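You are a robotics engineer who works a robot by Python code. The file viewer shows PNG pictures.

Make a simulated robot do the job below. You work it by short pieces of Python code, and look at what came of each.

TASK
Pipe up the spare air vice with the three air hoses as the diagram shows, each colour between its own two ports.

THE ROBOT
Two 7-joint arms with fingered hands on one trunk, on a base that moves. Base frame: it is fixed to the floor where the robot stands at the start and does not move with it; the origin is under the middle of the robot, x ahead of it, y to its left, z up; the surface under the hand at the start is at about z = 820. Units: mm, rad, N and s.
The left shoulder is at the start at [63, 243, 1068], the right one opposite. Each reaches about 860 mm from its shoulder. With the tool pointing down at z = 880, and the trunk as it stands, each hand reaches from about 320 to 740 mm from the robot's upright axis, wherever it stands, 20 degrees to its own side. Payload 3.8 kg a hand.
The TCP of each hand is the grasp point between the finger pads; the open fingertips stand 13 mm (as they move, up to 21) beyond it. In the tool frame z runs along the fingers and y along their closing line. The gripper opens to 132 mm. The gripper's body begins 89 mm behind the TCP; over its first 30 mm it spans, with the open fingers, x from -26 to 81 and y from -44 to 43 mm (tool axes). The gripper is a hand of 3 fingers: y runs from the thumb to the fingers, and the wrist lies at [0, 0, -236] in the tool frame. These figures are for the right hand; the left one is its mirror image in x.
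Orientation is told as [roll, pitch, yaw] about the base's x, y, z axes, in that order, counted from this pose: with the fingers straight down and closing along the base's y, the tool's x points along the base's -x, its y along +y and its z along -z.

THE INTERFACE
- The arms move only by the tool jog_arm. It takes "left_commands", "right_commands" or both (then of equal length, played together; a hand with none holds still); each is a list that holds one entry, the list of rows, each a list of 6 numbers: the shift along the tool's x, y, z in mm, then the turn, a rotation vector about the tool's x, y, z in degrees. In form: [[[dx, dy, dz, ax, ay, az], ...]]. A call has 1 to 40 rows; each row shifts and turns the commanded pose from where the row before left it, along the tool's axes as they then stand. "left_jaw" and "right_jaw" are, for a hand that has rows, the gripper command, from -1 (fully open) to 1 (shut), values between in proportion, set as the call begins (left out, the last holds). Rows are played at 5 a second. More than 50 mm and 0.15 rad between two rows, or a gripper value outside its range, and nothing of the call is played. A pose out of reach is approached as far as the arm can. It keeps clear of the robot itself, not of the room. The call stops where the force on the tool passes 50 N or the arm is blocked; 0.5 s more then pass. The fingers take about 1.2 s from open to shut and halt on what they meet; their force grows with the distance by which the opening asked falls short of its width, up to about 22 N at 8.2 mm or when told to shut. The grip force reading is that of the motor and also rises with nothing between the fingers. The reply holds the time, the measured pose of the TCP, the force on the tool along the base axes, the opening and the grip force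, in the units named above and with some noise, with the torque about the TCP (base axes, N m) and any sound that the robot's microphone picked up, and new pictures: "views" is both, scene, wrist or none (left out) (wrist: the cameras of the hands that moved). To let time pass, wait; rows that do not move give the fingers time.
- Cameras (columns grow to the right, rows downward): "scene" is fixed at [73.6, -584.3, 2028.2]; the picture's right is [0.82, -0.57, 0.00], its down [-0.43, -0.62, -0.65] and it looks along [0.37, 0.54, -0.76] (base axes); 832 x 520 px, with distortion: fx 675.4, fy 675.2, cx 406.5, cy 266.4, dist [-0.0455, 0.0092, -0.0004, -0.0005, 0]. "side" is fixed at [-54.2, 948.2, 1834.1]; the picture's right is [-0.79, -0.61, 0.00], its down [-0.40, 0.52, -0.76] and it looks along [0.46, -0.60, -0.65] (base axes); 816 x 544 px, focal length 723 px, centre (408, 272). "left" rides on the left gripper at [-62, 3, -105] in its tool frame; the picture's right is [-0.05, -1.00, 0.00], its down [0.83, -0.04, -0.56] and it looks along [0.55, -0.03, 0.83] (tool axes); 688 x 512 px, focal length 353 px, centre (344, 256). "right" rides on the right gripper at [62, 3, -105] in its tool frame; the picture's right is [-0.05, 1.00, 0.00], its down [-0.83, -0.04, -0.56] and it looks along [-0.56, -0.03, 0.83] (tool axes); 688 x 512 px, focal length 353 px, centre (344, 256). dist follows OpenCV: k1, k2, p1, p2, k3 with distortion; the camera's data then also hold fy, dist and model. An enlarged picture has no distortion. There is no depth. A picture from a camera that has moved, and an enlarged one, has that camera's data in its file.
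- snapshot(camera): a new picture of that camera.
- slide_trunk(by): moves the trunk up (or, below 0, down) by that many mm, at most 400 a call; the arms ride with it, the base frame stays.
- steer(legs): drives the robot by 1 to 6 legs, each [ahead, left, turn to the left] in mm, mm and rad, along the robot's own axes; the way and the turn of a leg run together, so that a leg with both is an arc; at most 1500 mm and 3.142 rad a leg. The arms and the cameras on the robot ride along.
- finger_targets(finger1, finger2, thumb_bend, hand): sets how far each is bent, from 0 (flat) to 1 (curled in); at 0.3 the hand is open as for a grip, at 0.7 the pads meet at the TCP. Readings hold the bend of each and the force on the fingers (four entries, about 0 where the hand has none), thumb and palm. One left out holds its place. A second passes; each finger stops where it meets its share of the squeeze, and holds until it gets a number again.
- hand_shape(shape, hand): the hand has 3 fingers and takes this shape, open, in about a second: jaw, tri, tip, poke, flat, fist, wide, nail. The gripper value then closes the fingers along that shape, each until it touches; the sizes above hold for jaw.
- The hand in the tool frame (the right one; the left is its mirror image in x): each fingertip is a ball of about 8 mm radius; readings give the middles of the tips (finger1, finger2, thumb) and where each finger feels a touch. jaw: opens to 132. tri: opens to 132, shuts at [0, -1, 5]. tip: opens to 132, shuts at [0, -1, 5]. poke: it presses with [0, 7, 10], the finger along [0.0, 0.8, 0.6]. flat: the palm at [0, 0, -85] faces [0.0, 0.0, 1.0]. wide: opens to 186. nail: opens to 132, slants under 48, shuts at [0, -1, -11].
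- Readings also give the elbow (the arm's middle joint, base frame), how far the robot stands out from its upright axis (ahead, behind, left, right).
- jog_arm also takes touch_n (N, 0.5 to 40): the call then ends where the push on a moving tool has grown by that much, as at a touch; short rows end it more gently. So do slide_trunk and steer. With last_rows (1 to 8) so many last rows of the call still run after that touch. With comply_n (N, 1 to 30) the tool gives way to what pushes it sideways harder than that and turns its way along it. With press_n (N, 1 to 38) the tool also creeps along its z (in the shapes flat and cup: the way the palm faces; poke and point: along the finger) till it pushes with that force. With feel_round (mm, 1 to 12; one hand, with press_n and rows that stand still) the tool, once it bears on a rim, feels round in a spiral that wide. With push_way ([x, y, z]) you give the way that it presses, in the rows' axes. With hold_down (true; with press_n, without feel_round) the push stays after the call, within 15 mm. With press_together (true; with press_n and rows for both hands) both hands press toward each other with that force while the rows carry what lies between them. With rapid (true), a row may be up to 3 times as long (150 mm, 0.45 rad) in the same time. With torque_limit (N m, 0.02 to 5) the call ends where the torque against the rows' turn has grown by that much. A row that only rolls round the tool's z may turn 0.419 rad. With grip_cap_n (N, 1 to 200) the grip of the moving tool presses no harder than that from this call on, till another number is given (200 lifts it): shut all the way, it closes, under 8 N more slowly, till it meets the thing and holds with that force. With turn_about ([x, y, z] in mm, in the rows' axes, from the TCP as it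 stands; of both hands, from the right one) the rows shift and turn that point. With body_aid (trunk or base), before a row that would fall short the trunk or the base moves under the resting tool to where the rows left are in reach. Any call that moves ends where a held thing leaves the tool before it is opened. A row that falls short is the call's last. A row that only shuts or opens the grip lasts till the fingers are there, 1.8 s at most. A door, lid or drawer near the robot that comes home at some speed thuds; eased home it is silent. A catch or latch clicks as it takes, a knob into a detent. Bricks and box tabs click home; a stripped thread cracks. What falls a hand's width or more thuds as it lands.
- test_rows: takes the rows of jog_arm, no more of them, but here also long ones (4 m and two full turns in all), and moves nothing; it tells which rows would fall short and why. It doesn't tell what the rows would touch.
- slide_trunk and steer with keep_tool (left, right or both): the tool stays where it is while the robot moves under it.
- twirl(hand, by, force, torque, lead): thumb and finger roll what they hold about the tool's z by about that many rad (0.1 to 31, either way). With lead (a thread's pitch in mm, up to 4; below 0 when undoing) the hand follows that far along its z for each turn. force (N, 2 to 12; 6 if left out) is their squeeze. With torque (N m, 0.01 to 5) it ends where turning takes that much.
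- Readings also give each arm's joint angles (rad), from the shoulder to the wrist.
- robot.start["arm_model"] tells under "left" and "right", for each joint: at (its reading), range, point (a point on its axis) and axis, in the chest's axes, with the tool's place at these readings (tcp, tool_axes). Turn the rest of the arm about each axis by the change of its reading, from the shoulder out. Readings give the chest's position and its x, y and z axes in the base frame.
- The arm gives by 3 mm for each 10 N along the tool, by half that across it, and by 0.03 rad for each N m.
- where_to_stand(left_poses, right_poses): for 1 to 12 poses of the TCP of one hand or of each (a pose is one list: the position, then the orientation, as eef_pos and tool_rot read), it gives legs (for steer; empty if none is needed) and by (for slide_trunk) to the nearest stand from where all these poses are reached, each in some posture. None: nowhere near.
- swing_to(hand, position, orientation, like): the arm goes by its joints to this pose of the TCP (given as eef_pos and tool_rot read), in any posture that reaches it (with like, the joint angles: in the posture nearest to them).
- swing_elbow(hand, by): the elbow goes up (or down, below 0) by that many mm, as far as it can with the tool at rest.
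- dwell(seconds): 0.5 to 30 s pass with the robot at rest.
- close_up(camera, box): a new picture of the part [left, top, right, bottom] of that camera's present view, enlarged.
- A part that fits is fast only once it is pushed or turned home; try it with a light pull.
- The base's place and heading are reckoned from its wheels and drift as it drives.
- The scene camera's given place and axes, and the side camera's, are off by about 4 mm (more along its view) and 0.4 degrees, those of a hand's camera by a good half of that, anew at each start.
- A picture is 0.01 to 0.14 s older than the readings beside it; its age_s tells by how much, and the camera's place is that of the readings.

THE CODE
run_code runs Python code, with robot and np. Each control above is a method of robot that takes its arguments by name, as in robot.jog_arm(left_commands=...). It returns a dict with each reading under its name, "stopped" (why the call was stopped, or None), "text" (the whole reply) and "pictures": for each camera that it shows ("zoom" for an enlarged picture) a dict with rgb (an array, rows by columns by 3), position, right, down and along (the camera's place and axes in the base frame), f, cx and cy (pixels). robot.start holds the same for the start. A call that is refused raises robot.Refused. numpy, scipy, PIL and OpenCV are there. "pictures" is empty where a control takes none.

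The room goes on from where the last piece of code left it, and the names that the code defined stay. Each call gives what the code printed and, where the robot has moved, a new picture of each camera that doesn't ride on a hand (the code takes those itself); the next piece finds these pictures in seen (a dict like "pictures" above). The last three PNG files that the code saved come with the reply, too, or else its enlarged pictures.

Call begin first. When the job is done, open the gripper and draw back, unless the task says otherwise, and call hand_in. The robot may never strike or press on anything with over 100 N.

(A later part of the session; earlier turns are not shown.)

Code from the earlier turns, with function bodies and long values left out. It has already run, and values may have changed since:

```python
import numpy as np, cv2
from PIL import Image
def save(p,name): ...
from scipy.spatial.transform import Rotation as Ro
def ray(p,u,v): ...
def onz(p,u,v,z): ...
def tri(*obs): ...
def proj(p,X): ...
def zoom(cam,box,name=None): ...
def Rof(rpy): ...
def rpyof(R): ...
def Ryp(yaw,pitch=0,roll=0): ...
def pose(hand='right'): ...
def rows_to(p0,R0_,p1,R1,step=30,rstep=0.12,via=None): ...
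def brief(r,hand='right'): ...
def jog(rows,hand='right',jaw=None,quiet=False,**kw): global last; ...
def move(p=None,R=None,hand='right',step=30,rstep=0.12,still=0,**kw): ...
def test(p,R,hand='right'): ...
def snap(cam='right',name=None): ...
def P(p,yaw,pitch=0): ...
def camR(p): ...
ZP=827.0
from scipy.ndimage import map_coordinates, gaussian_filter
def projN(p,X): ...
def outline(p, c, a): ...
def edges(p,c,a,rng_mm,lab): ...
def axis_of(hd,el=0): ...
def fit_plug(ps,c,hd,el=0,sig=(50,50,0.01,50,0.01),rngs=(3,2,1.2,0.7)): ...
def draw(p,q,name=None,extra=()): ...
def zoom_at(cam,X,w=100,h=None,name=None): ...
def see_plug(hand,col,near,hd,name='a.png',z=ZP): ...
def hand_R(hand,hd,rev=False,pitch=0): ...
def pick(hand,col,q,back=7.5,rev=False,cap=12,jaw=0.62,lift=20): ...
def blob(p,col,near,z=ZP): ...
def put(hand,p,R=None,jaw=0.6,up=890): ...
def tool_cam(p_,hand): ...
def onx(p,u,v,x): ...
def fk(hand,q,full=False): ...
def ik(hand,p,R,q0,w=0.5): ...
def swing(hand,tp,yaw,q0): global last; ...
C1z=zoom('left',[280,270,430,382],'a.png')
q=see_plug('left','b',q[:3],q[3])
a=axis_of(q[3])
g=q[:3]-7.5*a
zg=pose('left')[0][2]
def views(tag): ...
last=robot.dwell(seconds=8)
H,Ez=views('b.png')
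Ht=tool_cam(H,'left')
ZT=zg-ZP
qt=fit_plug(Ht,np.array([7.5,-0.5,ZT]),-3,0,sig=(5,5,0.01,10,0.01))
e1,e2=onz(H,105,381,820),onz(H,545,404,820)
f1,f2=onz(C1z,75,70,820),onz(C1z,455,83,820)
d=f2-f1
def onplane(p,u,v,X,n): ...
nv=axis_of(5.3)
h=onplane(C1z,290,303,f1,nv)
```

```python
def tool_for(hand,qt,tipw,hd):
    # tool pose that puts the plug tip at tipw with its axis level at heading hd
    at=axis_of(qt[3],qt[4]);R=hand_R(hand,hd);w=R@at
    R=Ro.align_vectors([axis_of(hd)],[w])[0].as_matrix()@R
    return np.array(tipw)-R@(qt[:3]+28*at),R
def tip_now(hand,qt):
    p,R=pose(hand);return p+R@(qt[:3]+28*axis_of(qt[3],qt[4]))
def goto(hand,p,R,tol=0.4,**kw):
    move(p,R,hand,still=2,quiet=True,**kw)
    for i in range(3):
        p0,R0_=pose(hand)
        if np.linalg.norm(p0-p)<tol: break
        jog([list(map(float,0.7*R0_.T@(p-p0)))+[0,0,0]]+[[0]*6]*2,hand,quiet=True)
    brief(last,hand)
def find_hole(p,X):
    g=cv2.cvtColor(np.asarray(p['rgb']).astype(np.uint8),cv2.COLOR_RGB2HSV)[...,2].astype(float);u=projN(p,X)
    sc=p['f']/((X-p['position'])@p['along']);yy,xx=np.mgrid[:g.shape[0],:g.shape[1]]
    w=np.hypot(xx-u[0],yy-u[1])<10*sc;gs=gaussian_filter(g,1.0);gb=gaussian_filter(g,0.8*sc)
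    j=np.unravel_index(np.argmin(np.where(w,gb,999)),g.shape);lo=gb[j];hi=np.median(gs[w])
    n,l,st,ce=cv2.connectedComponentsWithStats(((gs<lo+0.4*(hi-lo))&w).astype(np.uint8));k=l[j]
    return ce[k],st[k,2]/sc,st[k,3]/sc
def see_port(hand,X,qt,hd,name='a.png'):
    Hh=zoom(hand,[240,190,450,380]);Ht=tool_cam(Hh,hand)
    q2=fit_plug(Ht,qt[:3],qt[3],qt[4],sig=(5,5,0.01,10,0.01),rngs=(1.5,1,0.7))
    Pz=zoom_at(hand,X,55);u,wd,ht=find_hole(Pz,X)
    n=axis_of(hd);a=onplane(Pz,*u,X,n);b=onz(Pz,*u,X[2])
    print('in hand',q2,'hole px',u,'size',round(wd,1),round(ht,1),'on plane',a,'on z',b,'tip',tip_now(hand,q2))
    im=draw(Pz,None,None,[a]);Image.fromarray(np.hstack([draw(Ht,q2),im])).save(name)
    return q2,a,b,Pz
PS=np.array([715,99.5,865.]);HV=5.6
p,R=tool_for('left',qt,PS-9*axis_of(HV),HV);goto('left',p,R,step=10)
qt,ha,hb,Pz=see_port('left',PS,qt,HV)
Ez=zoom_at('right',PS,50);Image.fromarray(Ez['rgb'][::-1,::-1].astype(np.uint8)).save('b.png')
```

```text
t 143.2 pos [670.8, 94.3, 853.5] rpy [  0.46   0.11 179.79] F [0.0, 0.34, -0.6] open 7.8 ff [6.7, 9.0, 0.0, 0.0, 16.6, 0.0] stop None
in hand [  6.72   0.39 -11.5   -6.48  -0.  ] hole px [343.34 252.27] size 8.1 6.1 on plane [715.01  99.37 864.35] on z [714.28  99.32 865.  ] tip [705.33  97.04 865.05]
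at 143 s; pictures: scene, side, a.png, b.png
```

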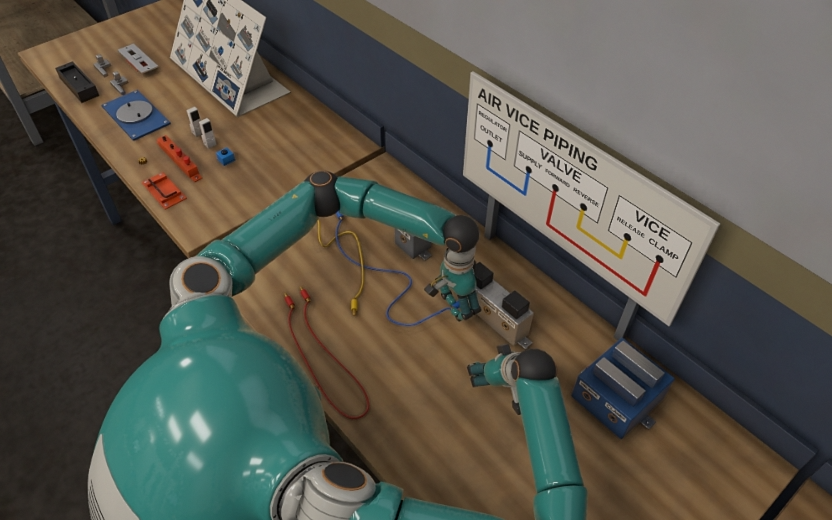

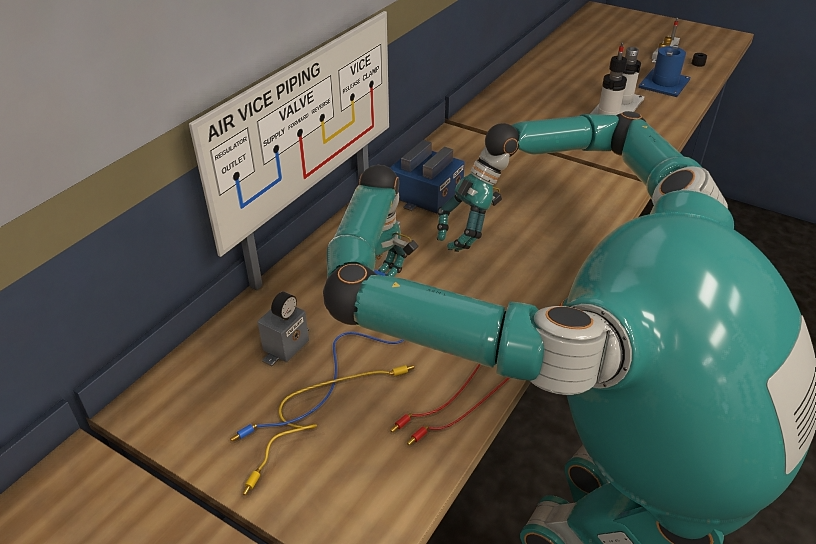

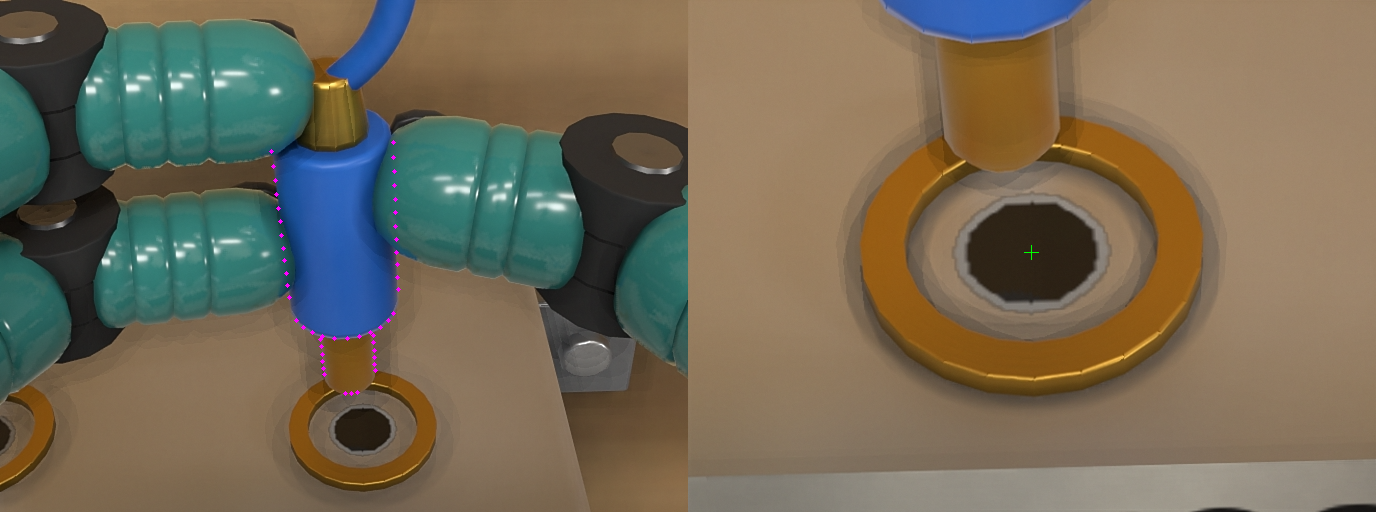

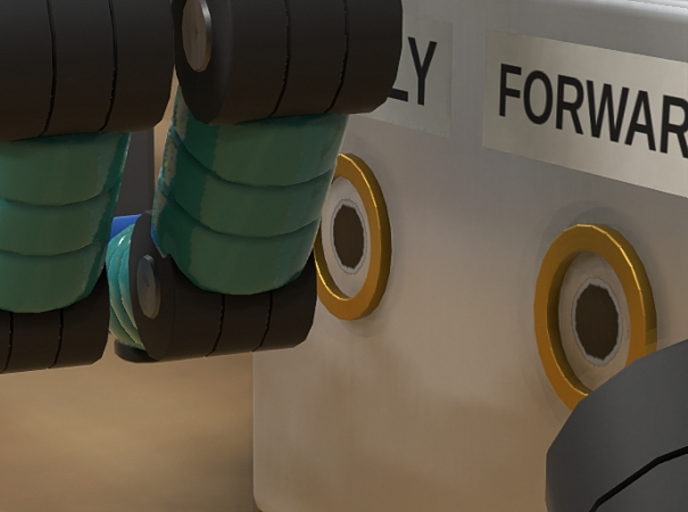

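```python
PS=np.array([714.6,99.35,864.8])
p,R=tool_for('left',qt,PS-7*axis_of(HV),HV);goto('left',p,None,step=5,tol=0.3)
qt,ha,hb,Pz=see_port('left',PS,qt,HV)
def push(hand,hd,dist,force,st=1.0,**kw):
    p,R=pose(hand);d=R.T@axis_of(hd)*st*np.sign(dist);n=int(round(abs(dist)/st))
    r=jog([list(map(float,d))+[0,0,0]]*n,hand,touch_n=force,**kw);return r
def depth(hand,qt,X,hd):
    n=axis_of(hd);d=tip_now(hand,qt)-X;l=np.cross([0,0,1],n);print('   depth %.1f lateral %.1f up %.1f'%(d@n,d@l,d[2]))
push('left',HV,13,3);depth('left',qt,PS,HV)
zoom('left',[240,190,450,380],'b.png')
```

```text
t 146.1 pos [673.7, 97.3, 852.0] rpy [  0.57   0.11 179.79] F [0.21, 0.18, 0.15] open 7.8 ff [6.9, 9.1, 0.1, 0.0, 16.4, 0.0] stop None
in hand [  6.34   0.68 -11.5   -6.52  -0.  ] hole px [346.04 263.04] size 8.0 6.1 on plane [714.6   99.39 865.04] on z [714.87  99.4  864.8 ] tip [707.85  99.78 863.54]
 t 148.7 pos [680.9, 97.1, 853.6] rpy [  0.57   0.23 179.79] F [-0.6, -1.4, 0.2] open 7.8 ff [6.8, 9.7, 0.0, 0.0, 16.7, 0.0] stop stopped in row 10 (left hand): the force on the tool changed by as much as was asked; the commanded pose now lies on the row's line, as far along as the tool got
   > stopped in row 10 (left hand): the force on the tool changed by as much as was asked; the commanded pose now lies on the row's line, as far along as the tool got
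   depth 0.4 lateral 0.2 up 0.4
at 149 s; pictures: scene, side, a.png, b.png
```

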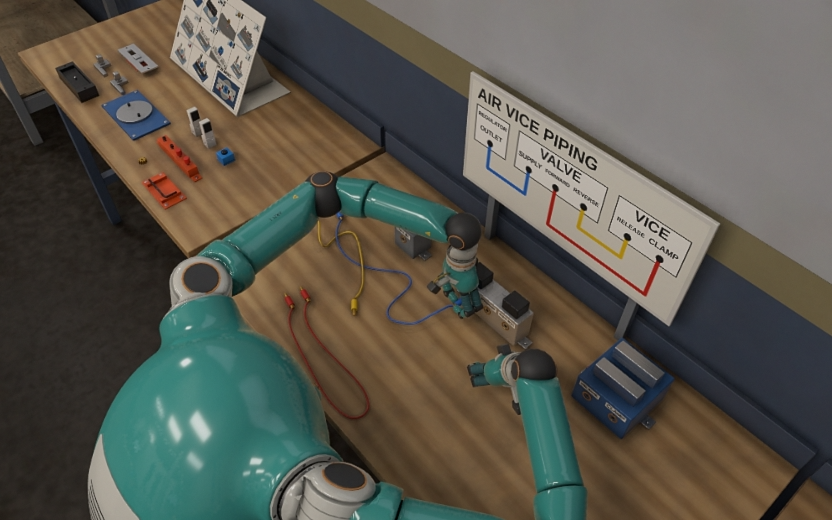

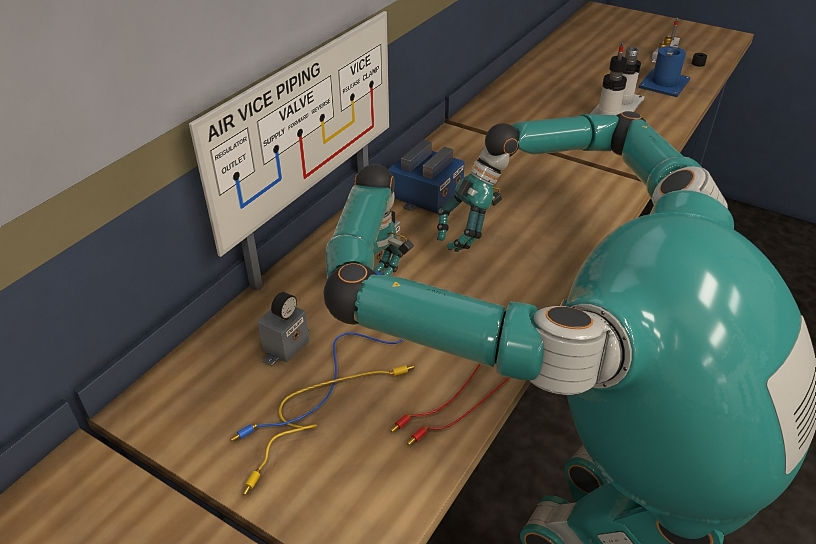

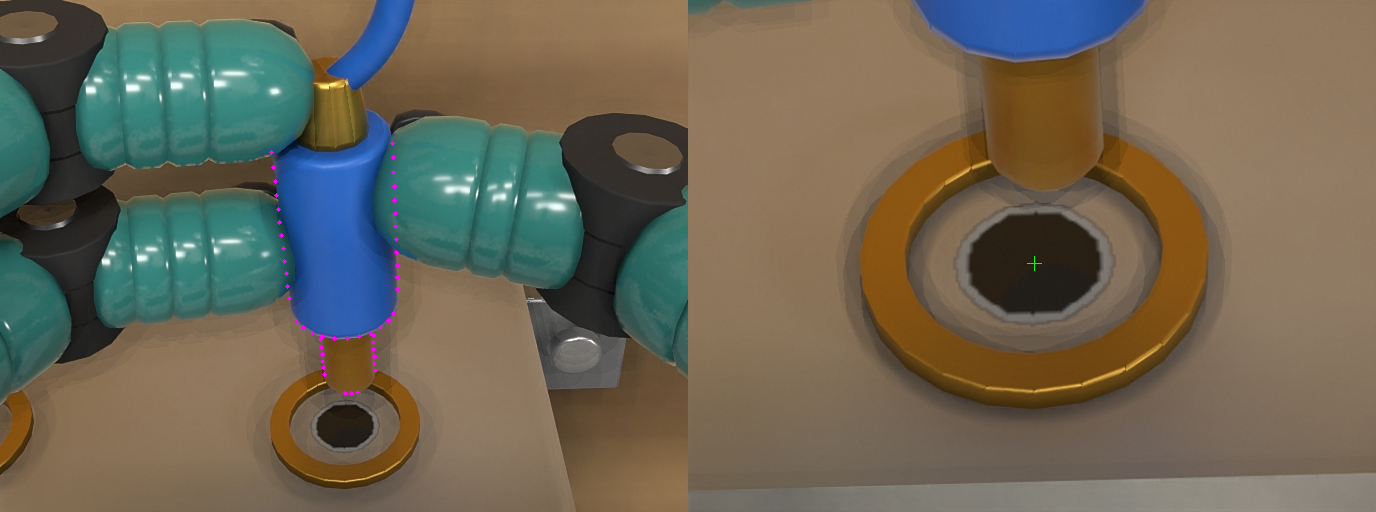

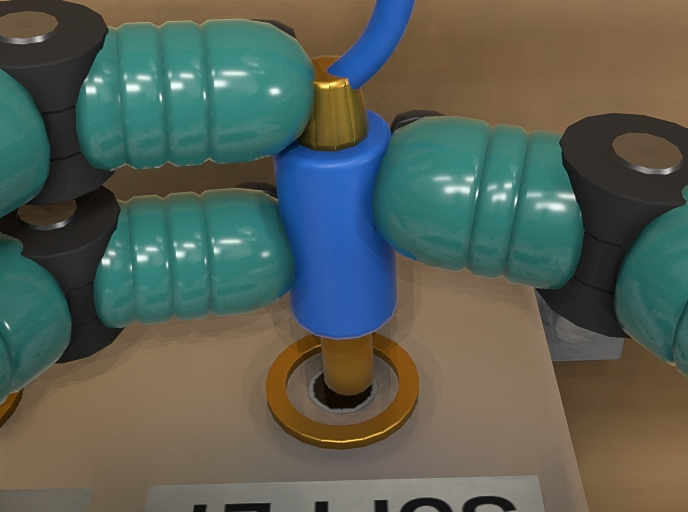

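```python
def nudge(hand,hd,f=0,l=0,u=0,still=2,**kw):
    n=axis_of(hd);d=f*n+l*np.cross([0,0,1],n)+np.array([0,0,u]);R=pose(hand)[1]
    return jog([list(map(float,R.T@d))+[0,0,0]]+[[0]*6]*still,hand,**kw)
nudge('left',HV,0,-0.7,0.4)
push('left',HV,10,6);depth('left',qt,PS,HV)
zoom('left',[240,190,450,380],'b.png')
```

```text
t 149.3 pos [680.8, 97.1, 853.4] rpy [  0.46   0.11 179.79] F [-0.13, 0.1, 0.0] open 7.8 ff [6.8, 9.6, 0.1, 0.0, 16.8, 0.1] stop None
 t 151.7 pos [688.8, 97.6, 853.0] rpy [  0.23  -0.17 179.62] F [-5.6, -0.4, 1.1] open 7.7 ff [7.0, 10.3, 0.0, 0.0, 17.5, 0.1] stop None
   depth 8.4 lateral -0.3 up -0.4
at 152 s; pictures: scene, side, b.png
```

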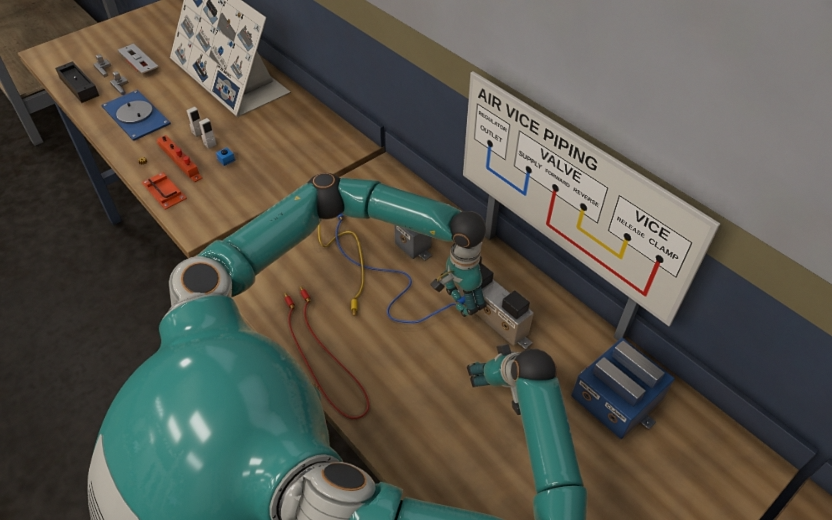

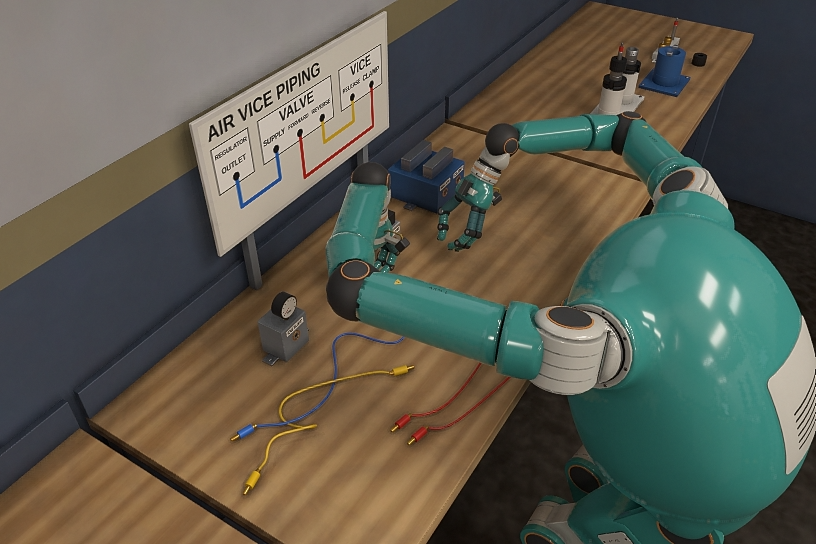

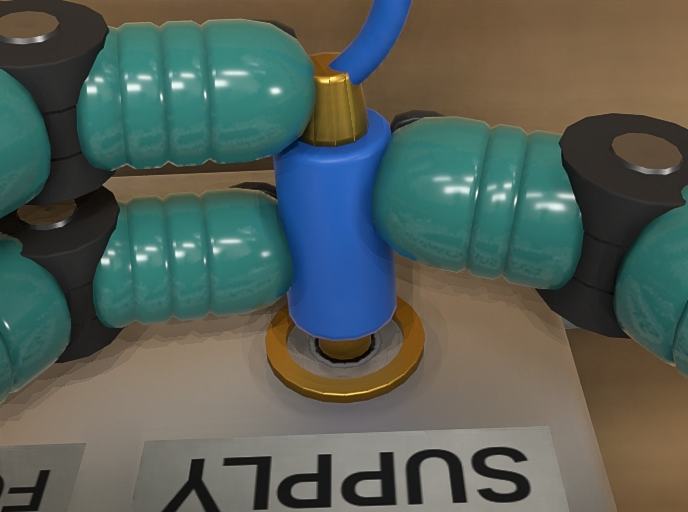

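```python
for i in range(8):
    r=nudge('left',HV,1.2,still=2);depth('left',qt,PS,HV)
    F=np.array(r.get('left_mean force',r['left_ft_force']))
    if 'click' in r['text'] or -F@axis_of(HV)>17: break
print(last['text'])
zoom('left',[240,190,450,380],'a.png')
Ez=zoom_at('right',PS+[-10,0,20],70);Image.fromarray(Ez['rgb'][::-1,::-1].astype(np.uint8)).save('b.png')
```

```text
t 152.4 pos [689.1, 97.5, 853.2] rpy [  0.23  -0.17 179.62] F [-6.21, -0.21, 1.34] open 7.7 ff [7.0, 10.0, 0.1, 0.1, 17.5, 0.1] stop None
   depth 8.7 lateral -0.4 up -0.2
 t 153.1 pos [689.0, 97.2, 853.4] rpy [  0.23  -0.17 179.62] F [-8.15, -0.4, 1.35] open 7.8 ff [7.1, 9.8, 0.0, 0.0, 17.9, 0.0] stop None
   depth 8.6 lateral -0.7 up -0.0
 t 153.8 pos [689.4, 97.2, 853.7] rpy [  0.23  -0.17 179.62] F [-9.33, -0.3, 1.32] open 7.8 ff [7.4, 9.7, 0.0, 0.1, 18.0, 0.1] stop None
   depth 9.0 lateral -0.7 up 0.3
 t 154.5 pos [689.8, 98.0, 854.0] rpy [  0.23  -0.29 179.62] F [-12.1, 0.13, 1.16] open 7.8 ff [7.4, 9.6, 0.1, 0.0, 18.1, 0.1] stop None
   depth 9.5 lateral 0.0 up 0.5
 t 155.2 pos [690.2, 97.9, 853.6] rpy [  0.23  -0.29 179.62] F [-13.17, -0.6, 2.1] open 7.8 ff [7.5, 9.6, 0.1, 0.0, 18.6, 0.0] stop None
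   depth 9.9 lateral -0.1 up 0.1
 t 156.1 pos [692.9, 98.8, 854.5] rpy [  0.23  -0.17 179.62] F [-12.31, -0.67, 1.55] open 7.8 ff [7.5, 9.9, 0.0, 0.0, 18.4, 0.1] stop None
   depth 12.6 lateral 0.5 up 1.1
 t 156.8 pos [694.5, 98.4, 853.0] rpy [  0.23  -0.17 179.62] F [-11.64, -0.69, 2.39] open 7.8 ff [7.5, 9.9, 0.0, 0.0, 18.7, 0.0] stop None
   > heard: snap
   depth 14.2 lateral -0.0 up -0.4
 t 157.5 pos [694.6, 98.0, 854.2] rpy [  0.23  -0.29 179.62] F [-12.86, -0.95, 1.51] open 7.8 ff [7.5, 10.0, 0.0, 0.0, 18.3, 0.1] stop None
   depth 14.3 lateral -0.4 up 0.7
t: 157.5
left_eef_pos: [694.6, 98.0, 854.2]
left_tool_rot: [0.004, -0.005, 3.135]
left_ft_force: [-13.6, 0.2, 1.2]
left_mean force: [-12.86, -0.95, 1.51]
left_torque: [0.03, -0.12, -0.04]
left_opening: 7.8
left_grasp_force: 20.3
left_shape: nail
left_bend: [0.74, 0.73, 0.9]
left_finger forces: [7.5, 10.0, 0.0, 0.0, 18.3, 0.1]
left_fingertips: [[-11.9, 10.0, -11.8], [11.8, 11.3, -11.6], [-0.1, -12.5, -12.9]]
left_touch: [[-10.5, 5.4, -10.8], [11.2, 6.2, -11.7], [0.5, -7.0, -11.8]]
left_joint angles: [1.915, 0.764, -1.258, 1.365, -1.564, 1.585, 2.581]
left_elbow: [518.7, 339.6, 1086.6]
right_eef_pos: [624.1, -76.0, 876.1]
right_tool_rot: [-0.001, -0.612, 1.314]
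right_ft_force: [-0.4, 0.2, 0.0]
right_mean force: [-0.21, 0.16, 0.14]
right_torque: [-0.02, -0.02, 0.0]
right_opening: 24.7
right_grasp_force: 0.1
right_shape: jaw
right_bend: [0.62, 0.62, 0.63]
right_finger forces: [0.1, 0.0, 0.0, 0.0, 0.0, 0.0]
right_fingertips: [[12.3, 21.4, 5.1], [-12.0, 21.4, 5.1], [-0.3, -22.4, 3.9]]
right_joint angles: [1.431, 1.21, -0.836, 1.977, 1.641, -1.107, -1.852]
right_elbow: [420.4, -450.2, 1033.2]
left joints allow a turn about the tool's z of: [5.585, -0.349]
trunk travel left (down, up): [-379.0, 103.0]
robot x, y, heading: [117.2, 19.1, 0.004]
stands out: [630.0, 280.0, 381.0, 541.0]
chest position: [153.9, 20.2, 1079.0]
chest axes: [[0.8965, 0.0013, -0.443], [-0.0015, 1.0, 0.0001], [0.443, 0.0006, 0.8965]]
at 158 s; pictures: scene, side, a.png, b.png
```

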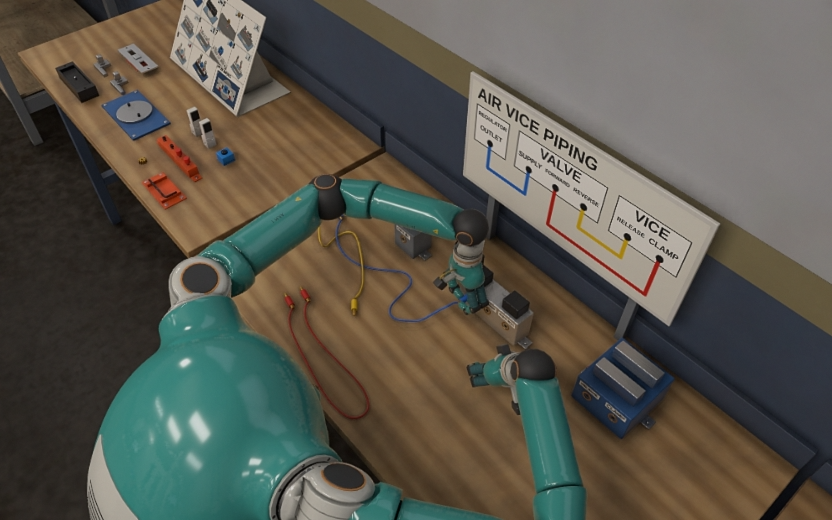

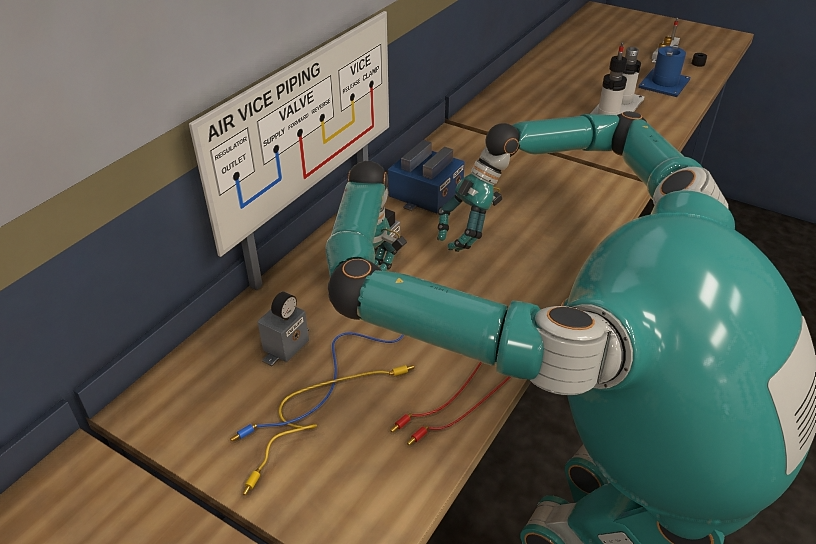

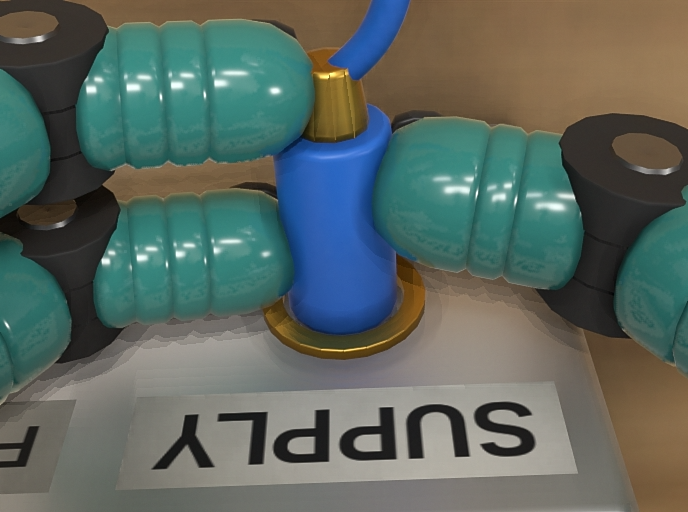

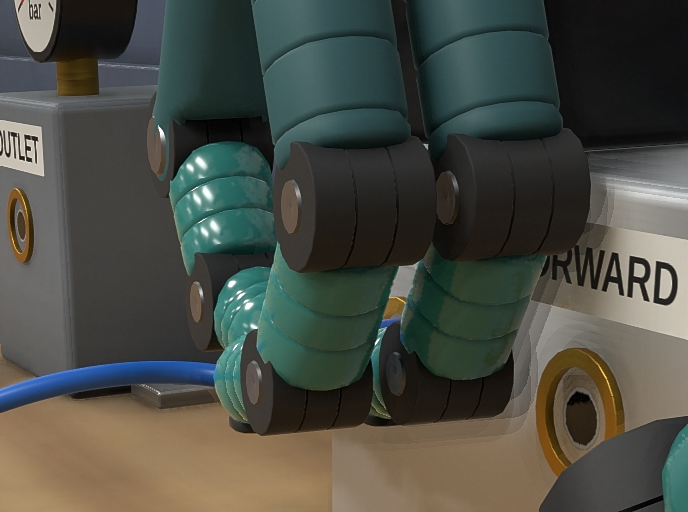

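```python
def axF(hand,hd):
    return float(np.array(last.get(hand+'_mean force',last[hand+'_ft_force']))@axis_of(hd))
def tug(hand,qt,X,hd,lim=3.5):
    for i in range(14):
        f=axF(hand,hd);nudge(hand,hd,-2.0 if f<-5 else -1.0,quiet=True);f=axF(hand,hd)
        d=(tip_now(hand,qt)-X)@axis_of(hd);print('   F %.1f depth %.1f'%(f,d),[l for l in last['text'].split('\n') if 'heard' in l])
        if f>lim or d<11: break
tug('left',qt,PS,HV)
zoom('left',[240,190,450,380],'a.png')
```

```text
F -8.3 depth 13.9 []
   F -4.5 depth 13.7 []
   F -2.3 depth 13.7 []
   F 0.6 depth 13.5 []
   F 2.8 depth 13.3 []
   F 6.3 depth 13.8 []
at 162 s; pictures: scene, side, a.png
```

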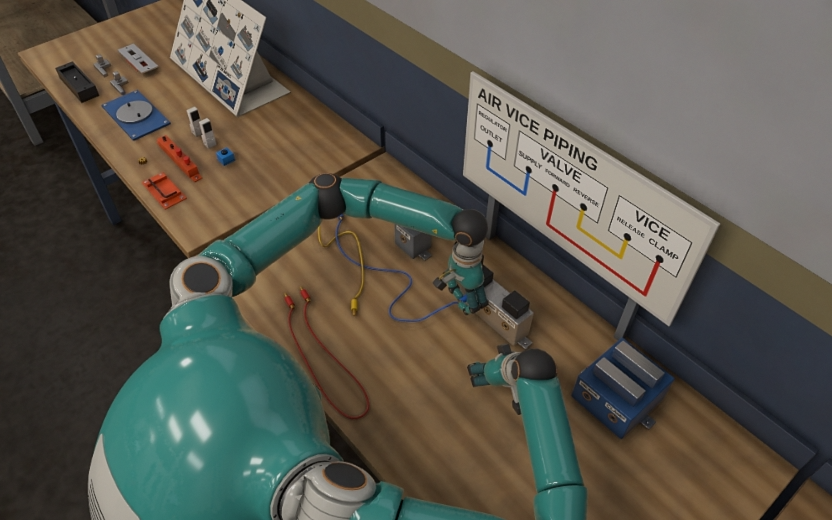

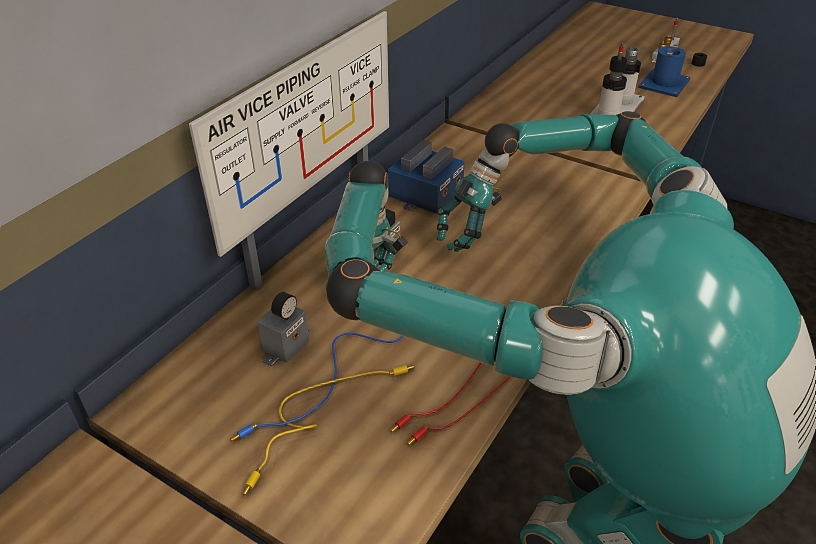

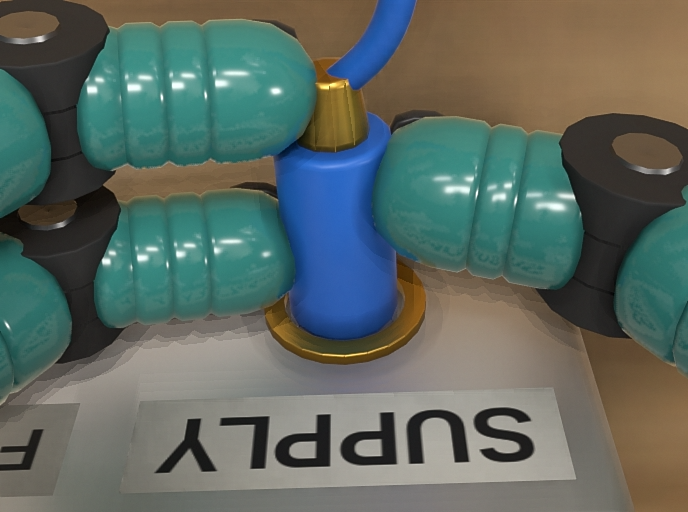

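```python
def release(hand,hd,jaw=0.62):
    nudge(hand,hd,max(0,axF(hand,hd))*0.35,quiet=True)
    jog([[0]*6]*3,hand,jaw=jaw)
    nudge(hand,hd,-6,0,3,still=0,quiet=True)
    p=pose(hand)[0];move(p-8*axis_of(hd)+[0,0,35],None,hand,step=8,quiet=True,touch_n=4)
    p=pose(hand)[0];move(p-30*axis_of(hd)+[0,0,25],None,hand,step=15,still=1)
release('left',HV)
zoom_at('left',PS,70,name='a.png')
Ez=zoom_at('right',PS+[-10,0,0],50);Image.fromarray(Ez['rgb'][::-1,::-1].astype(np.uint8)).save('b.png')
```

```text
t 163.8 pos [694.1, 98.2, 852.5] rpy [  0.23  -0.29 179.68] F [0.38, 0.18, 0.74] open 26.0 ff [0.0, 0.1, 0.2, 0.0, 0.1, 0.1] stop None
 t 167.5 pos [649.8, 91.5, 916.4] rpy [  0.11  -0.11 179.68] F [-0.2, -0.2, -0.1] open 26.0 ff [0.0, 0.0, 0.1, 0.0, 0.0, 0.0] stop None
at 167 s; pictures: scene, side, a.png, b.png
```

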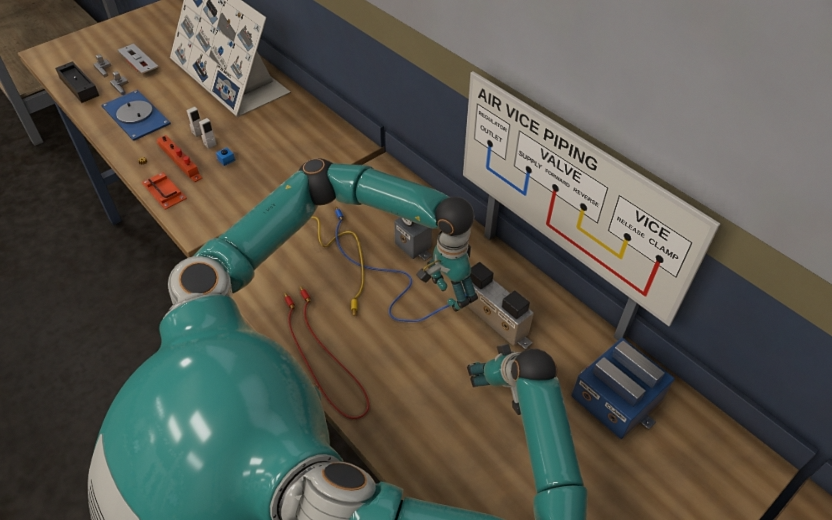

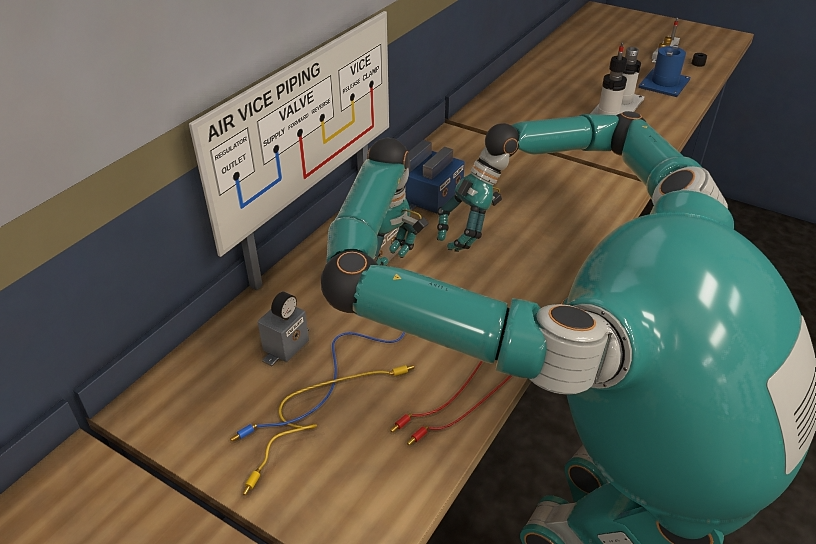

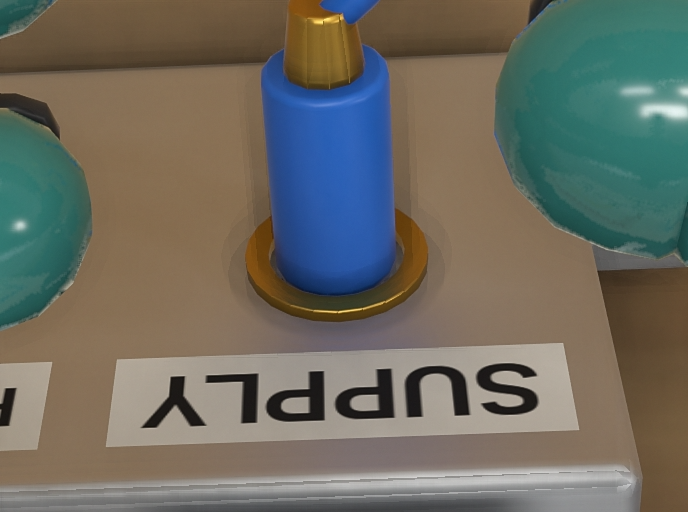

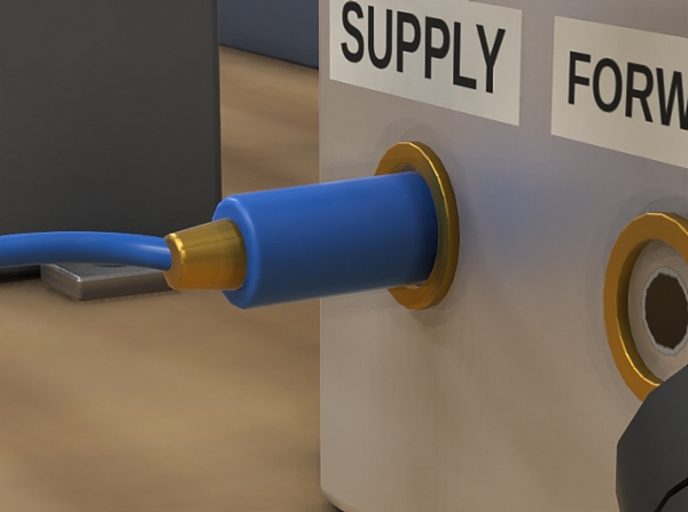

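```python
move((560,-200,950),Ryp(20),'right',quiet=True)
move((600,120,970),Ryp(170),'left',quiet=True)
move((590,330,970),Ryp(130),'left',quiet=True)
move((620,500,930),Ryp(95),'left',quiet=True)
move((632,505,865),Ryp(95),'left',still=2);print(last['left_joint angles'])
F1=snap('left','a.png')
```

```text
t 175.9 pos [633.1, 505.1, 864.8] rpy [ 0.06  0.   95.05] F [0.01, -0.36, -0.57] open 25.8 ff [0.0, 0.0, 0.0, 0.0, 0.0, 0.1] stop None
[1.511, 1.623, -1.087, 1.478, -1.424, 1.491, 0.332]
at 176 s; pictures: scene, side, a.png
```

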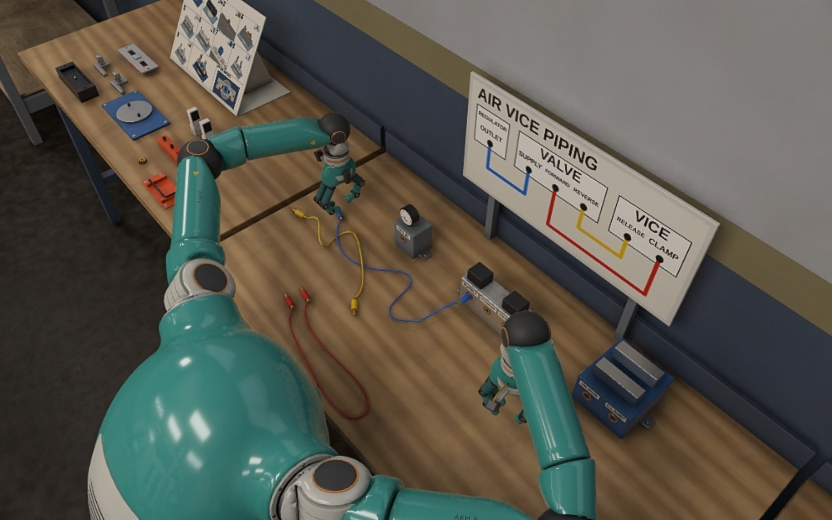

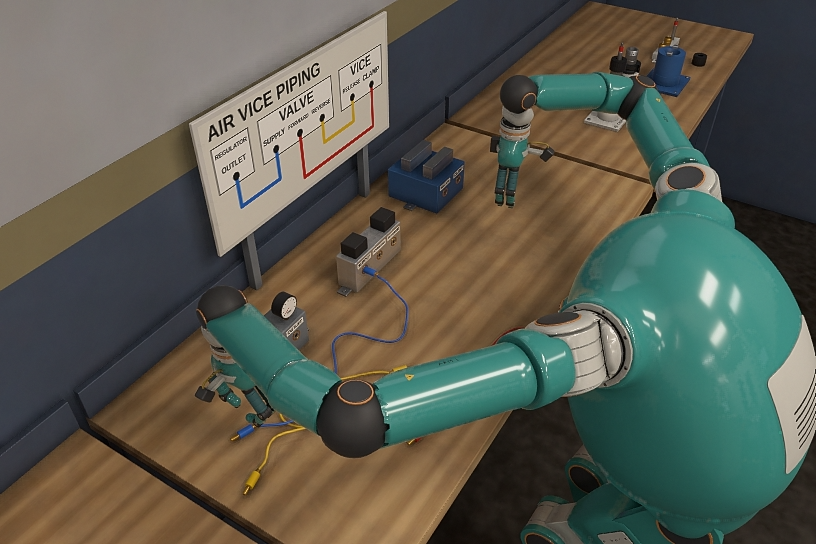

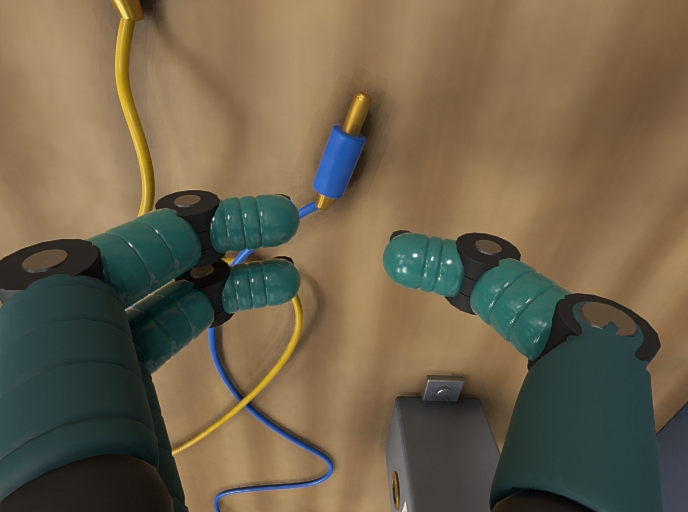

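```python
def from_px(p,tip,rear):
    t,r_=onz(p,*tip,ZP),onz(p,*rear,ZP);d=t-r_;hd=np.degrees(np.arctan2(d[1],d[0]));c=t-28*axis_of(hd)
    return np.array([*c,hd,0])
def pickn(hand,col,q,back=7.5,rev=False,cap=20,jaw=0.64,lift=24,dyaw=0):
    a=axis_of(q[3]);g=q[:3]-back*a
    move((g[0],g[1],845),hand_R(hand,q[3]+dyaw,rev),hand,jaw=jaw,step=15,quiet=True)
    move((g[0],g[1],833),hand_R(hand,q[3]+dyaw,rev),hand,step=8,still=3,quiet=True)
    q=see_plug(hand,col,q[:3],q[3],'a.png');a=axis_of(q[3]);g=q[:3]-back*a
    move((g[0],g[1],825),hand_R(hand,q[3]+dyaw,rev),hand,step=5,still=2,quiet=True)
    p,R=pose(hand);d=R.T@(np.array([g[0],g[1],p[2]])-p)
    jog([[0.7*d[0],0.7*d[1],0,0,0,0]]+[[0,0,1.5,0,0,0]]*8,hand,touch_n=3,quiet=True)
    if pose(hand)[0][2]>819.5: print('stopped high');zoom(hand,[220,180,470,366],'b.png');return None
    jog([[0]*6]*3,hand,jaw=1.0,grip_cap_n=10,press_n=3,quiet=True)
    zg=pose(hand)[0][2]
    jog([[0,0,-8,0,0,0]]*(lift//8)+[[0]*6],hand,quiet=True)
    jog([[0]*6]*3,hand,jaw=1.0,grip_cap_n=cap)
    print('zg',zg,last[hand+'_fingertips'],last.get(hand+'_touch'))
    Ht=tool_cam(zoom(hand,[220,180,470,366]),hand);fw=1 if (hand=='left')!=rev else -1
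    qt=fit_plug(Ht,np.array([fw*back,0,zg-ZP]),(0 if fw>0 else 180),0,sig=(5,5,0.01,10,0.01));draw(Ht,qt,'b.png');print('in hand',qt)
    return qt
q=from_px(F1,(362,95),(324,205));print(q)
qt=pickn('left','b',q,back=4,rev=True,cap=12)
```

```text
[627.48 517.49 827.    78.74   0.  ]
plug [628.42 518.33 827.    76.93   0.  ] blob [627.83 516.41 827.  ]
 t 181.2 pos [626.2, 515.0, 817.0] rpy [-0.23  0.34 77.01] F [0.2, 0.5, 0.9] open 23.6 ff [0.8, 1.0, 0.0, 0.0, 0.0, 0.0] stop stopped in row 9 (left hand): the force on the tool changed by as much as was asked; the commanded pose now lies on the row's line, as far along as the tool got
   > stopped in row 9 (left hand): the force on the tool changed by as much as was asked; the commanded pose now lies on the row's line, as far along as the tool got
 t 184.9 pos [627.4, 514.3, 840.0] rpy [-0.4   0.17 77.01] F [0.01, 0.01, 0.42] open 8.2 ff [3.6, 3.6, 0.0, 0.0, 7.5, 0.0] stop None
zg 815.6 [[-11.6, 11.3, -10.2], [12.1, 10.6, -11.2], [0.5, -14.5, -12.3]] [[-10.8, 5.1, -10.0], [9.8, 6.5, -9.8], [0.0, -7.7, -11.4]]
in hand [ -5.4   -2.25 -11.4  181.14  -0.  ]
at 185 s; pictures: scene, side, a.png, b.png
```

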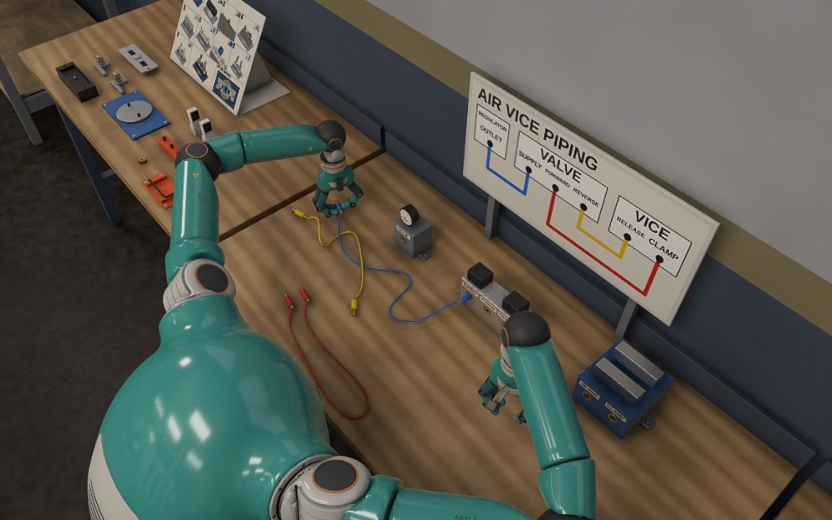

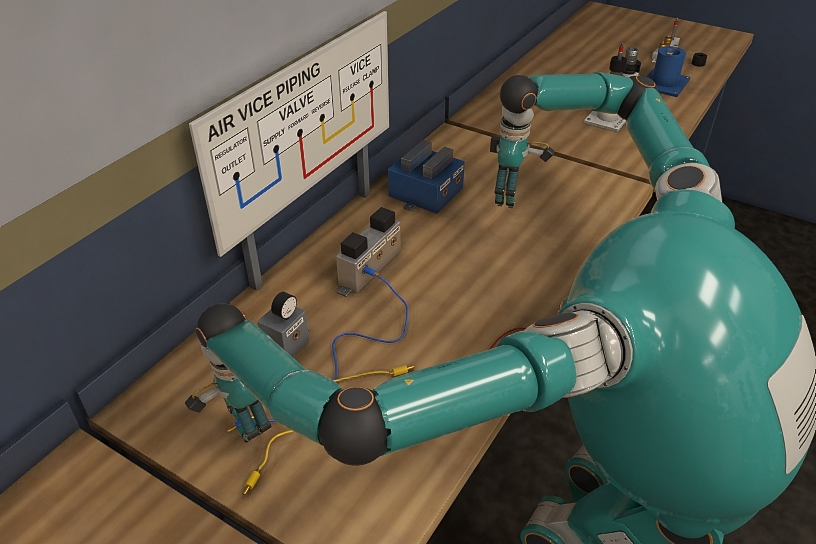

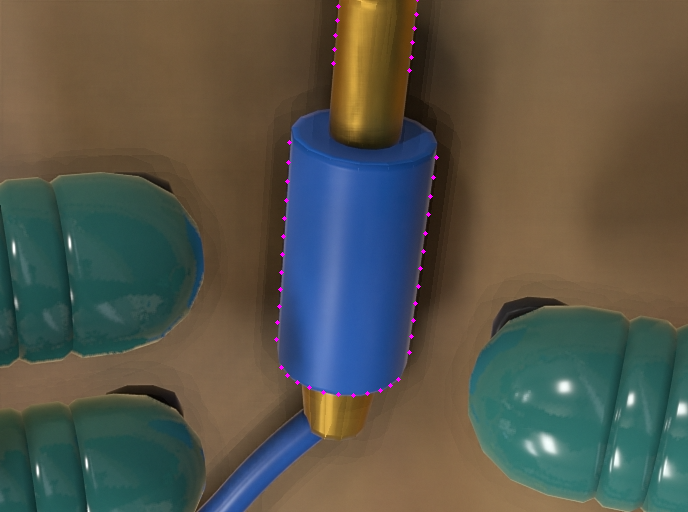

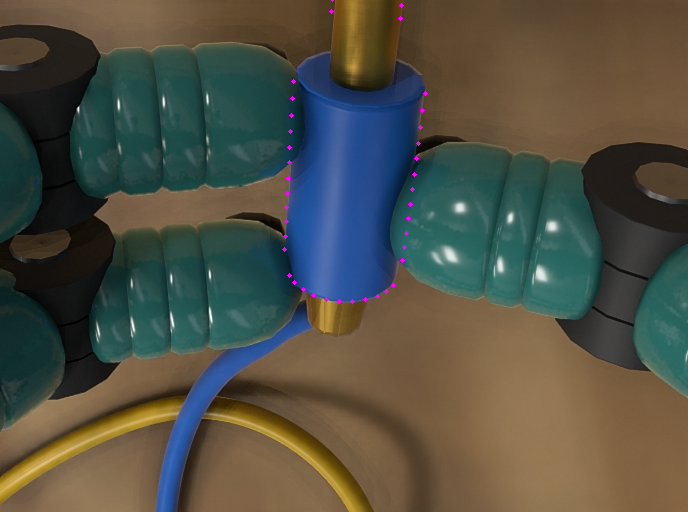

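```python
def putn(hand,p,R=None,jaw=0.6,up=880):
    move((p[0],p[1],824),R,hand,step=12,still=1,quiet=True)
    z=pose(hand)[0][2]
    jog([[0,0,(z-816.5)/4,0,0,0]]*4,hand,touch_n=3,quiet=True)
    jog([[0]*6]*2,hand,jaw=jaw)
    p=pose(hand)[0];move((p[0],p[1],up),None,hand,step=12,quiet=True)
move((580,470,915),Ryp(100),'left',step=15,quiet=True)
move((500,440,915),Ryp(130),'left',step=15,quiet=True)
move((435,425,860),Ryp(150),'left',step=15,still=1);print(last['left_joint angles'])
zoom('scene',[250,170,450,340],'a.png');zoom('side',[200,310,440,500],'b.png')
```

```text
t 190.0 pos [435.4, 423.7, 858.9] rpy [ -0.06   0.06 150.11] F [0.0, -0.3, -0.4] open 8.1 ff [3.5, 3.4, 0.0, 0.0, 7.4, 0.0] stop None
[1.384, 2.169, -1.159, 2.368, -1.353, 1.152, 1.642]
at 190 s; pictures: scene, side, a.png, b.png
```

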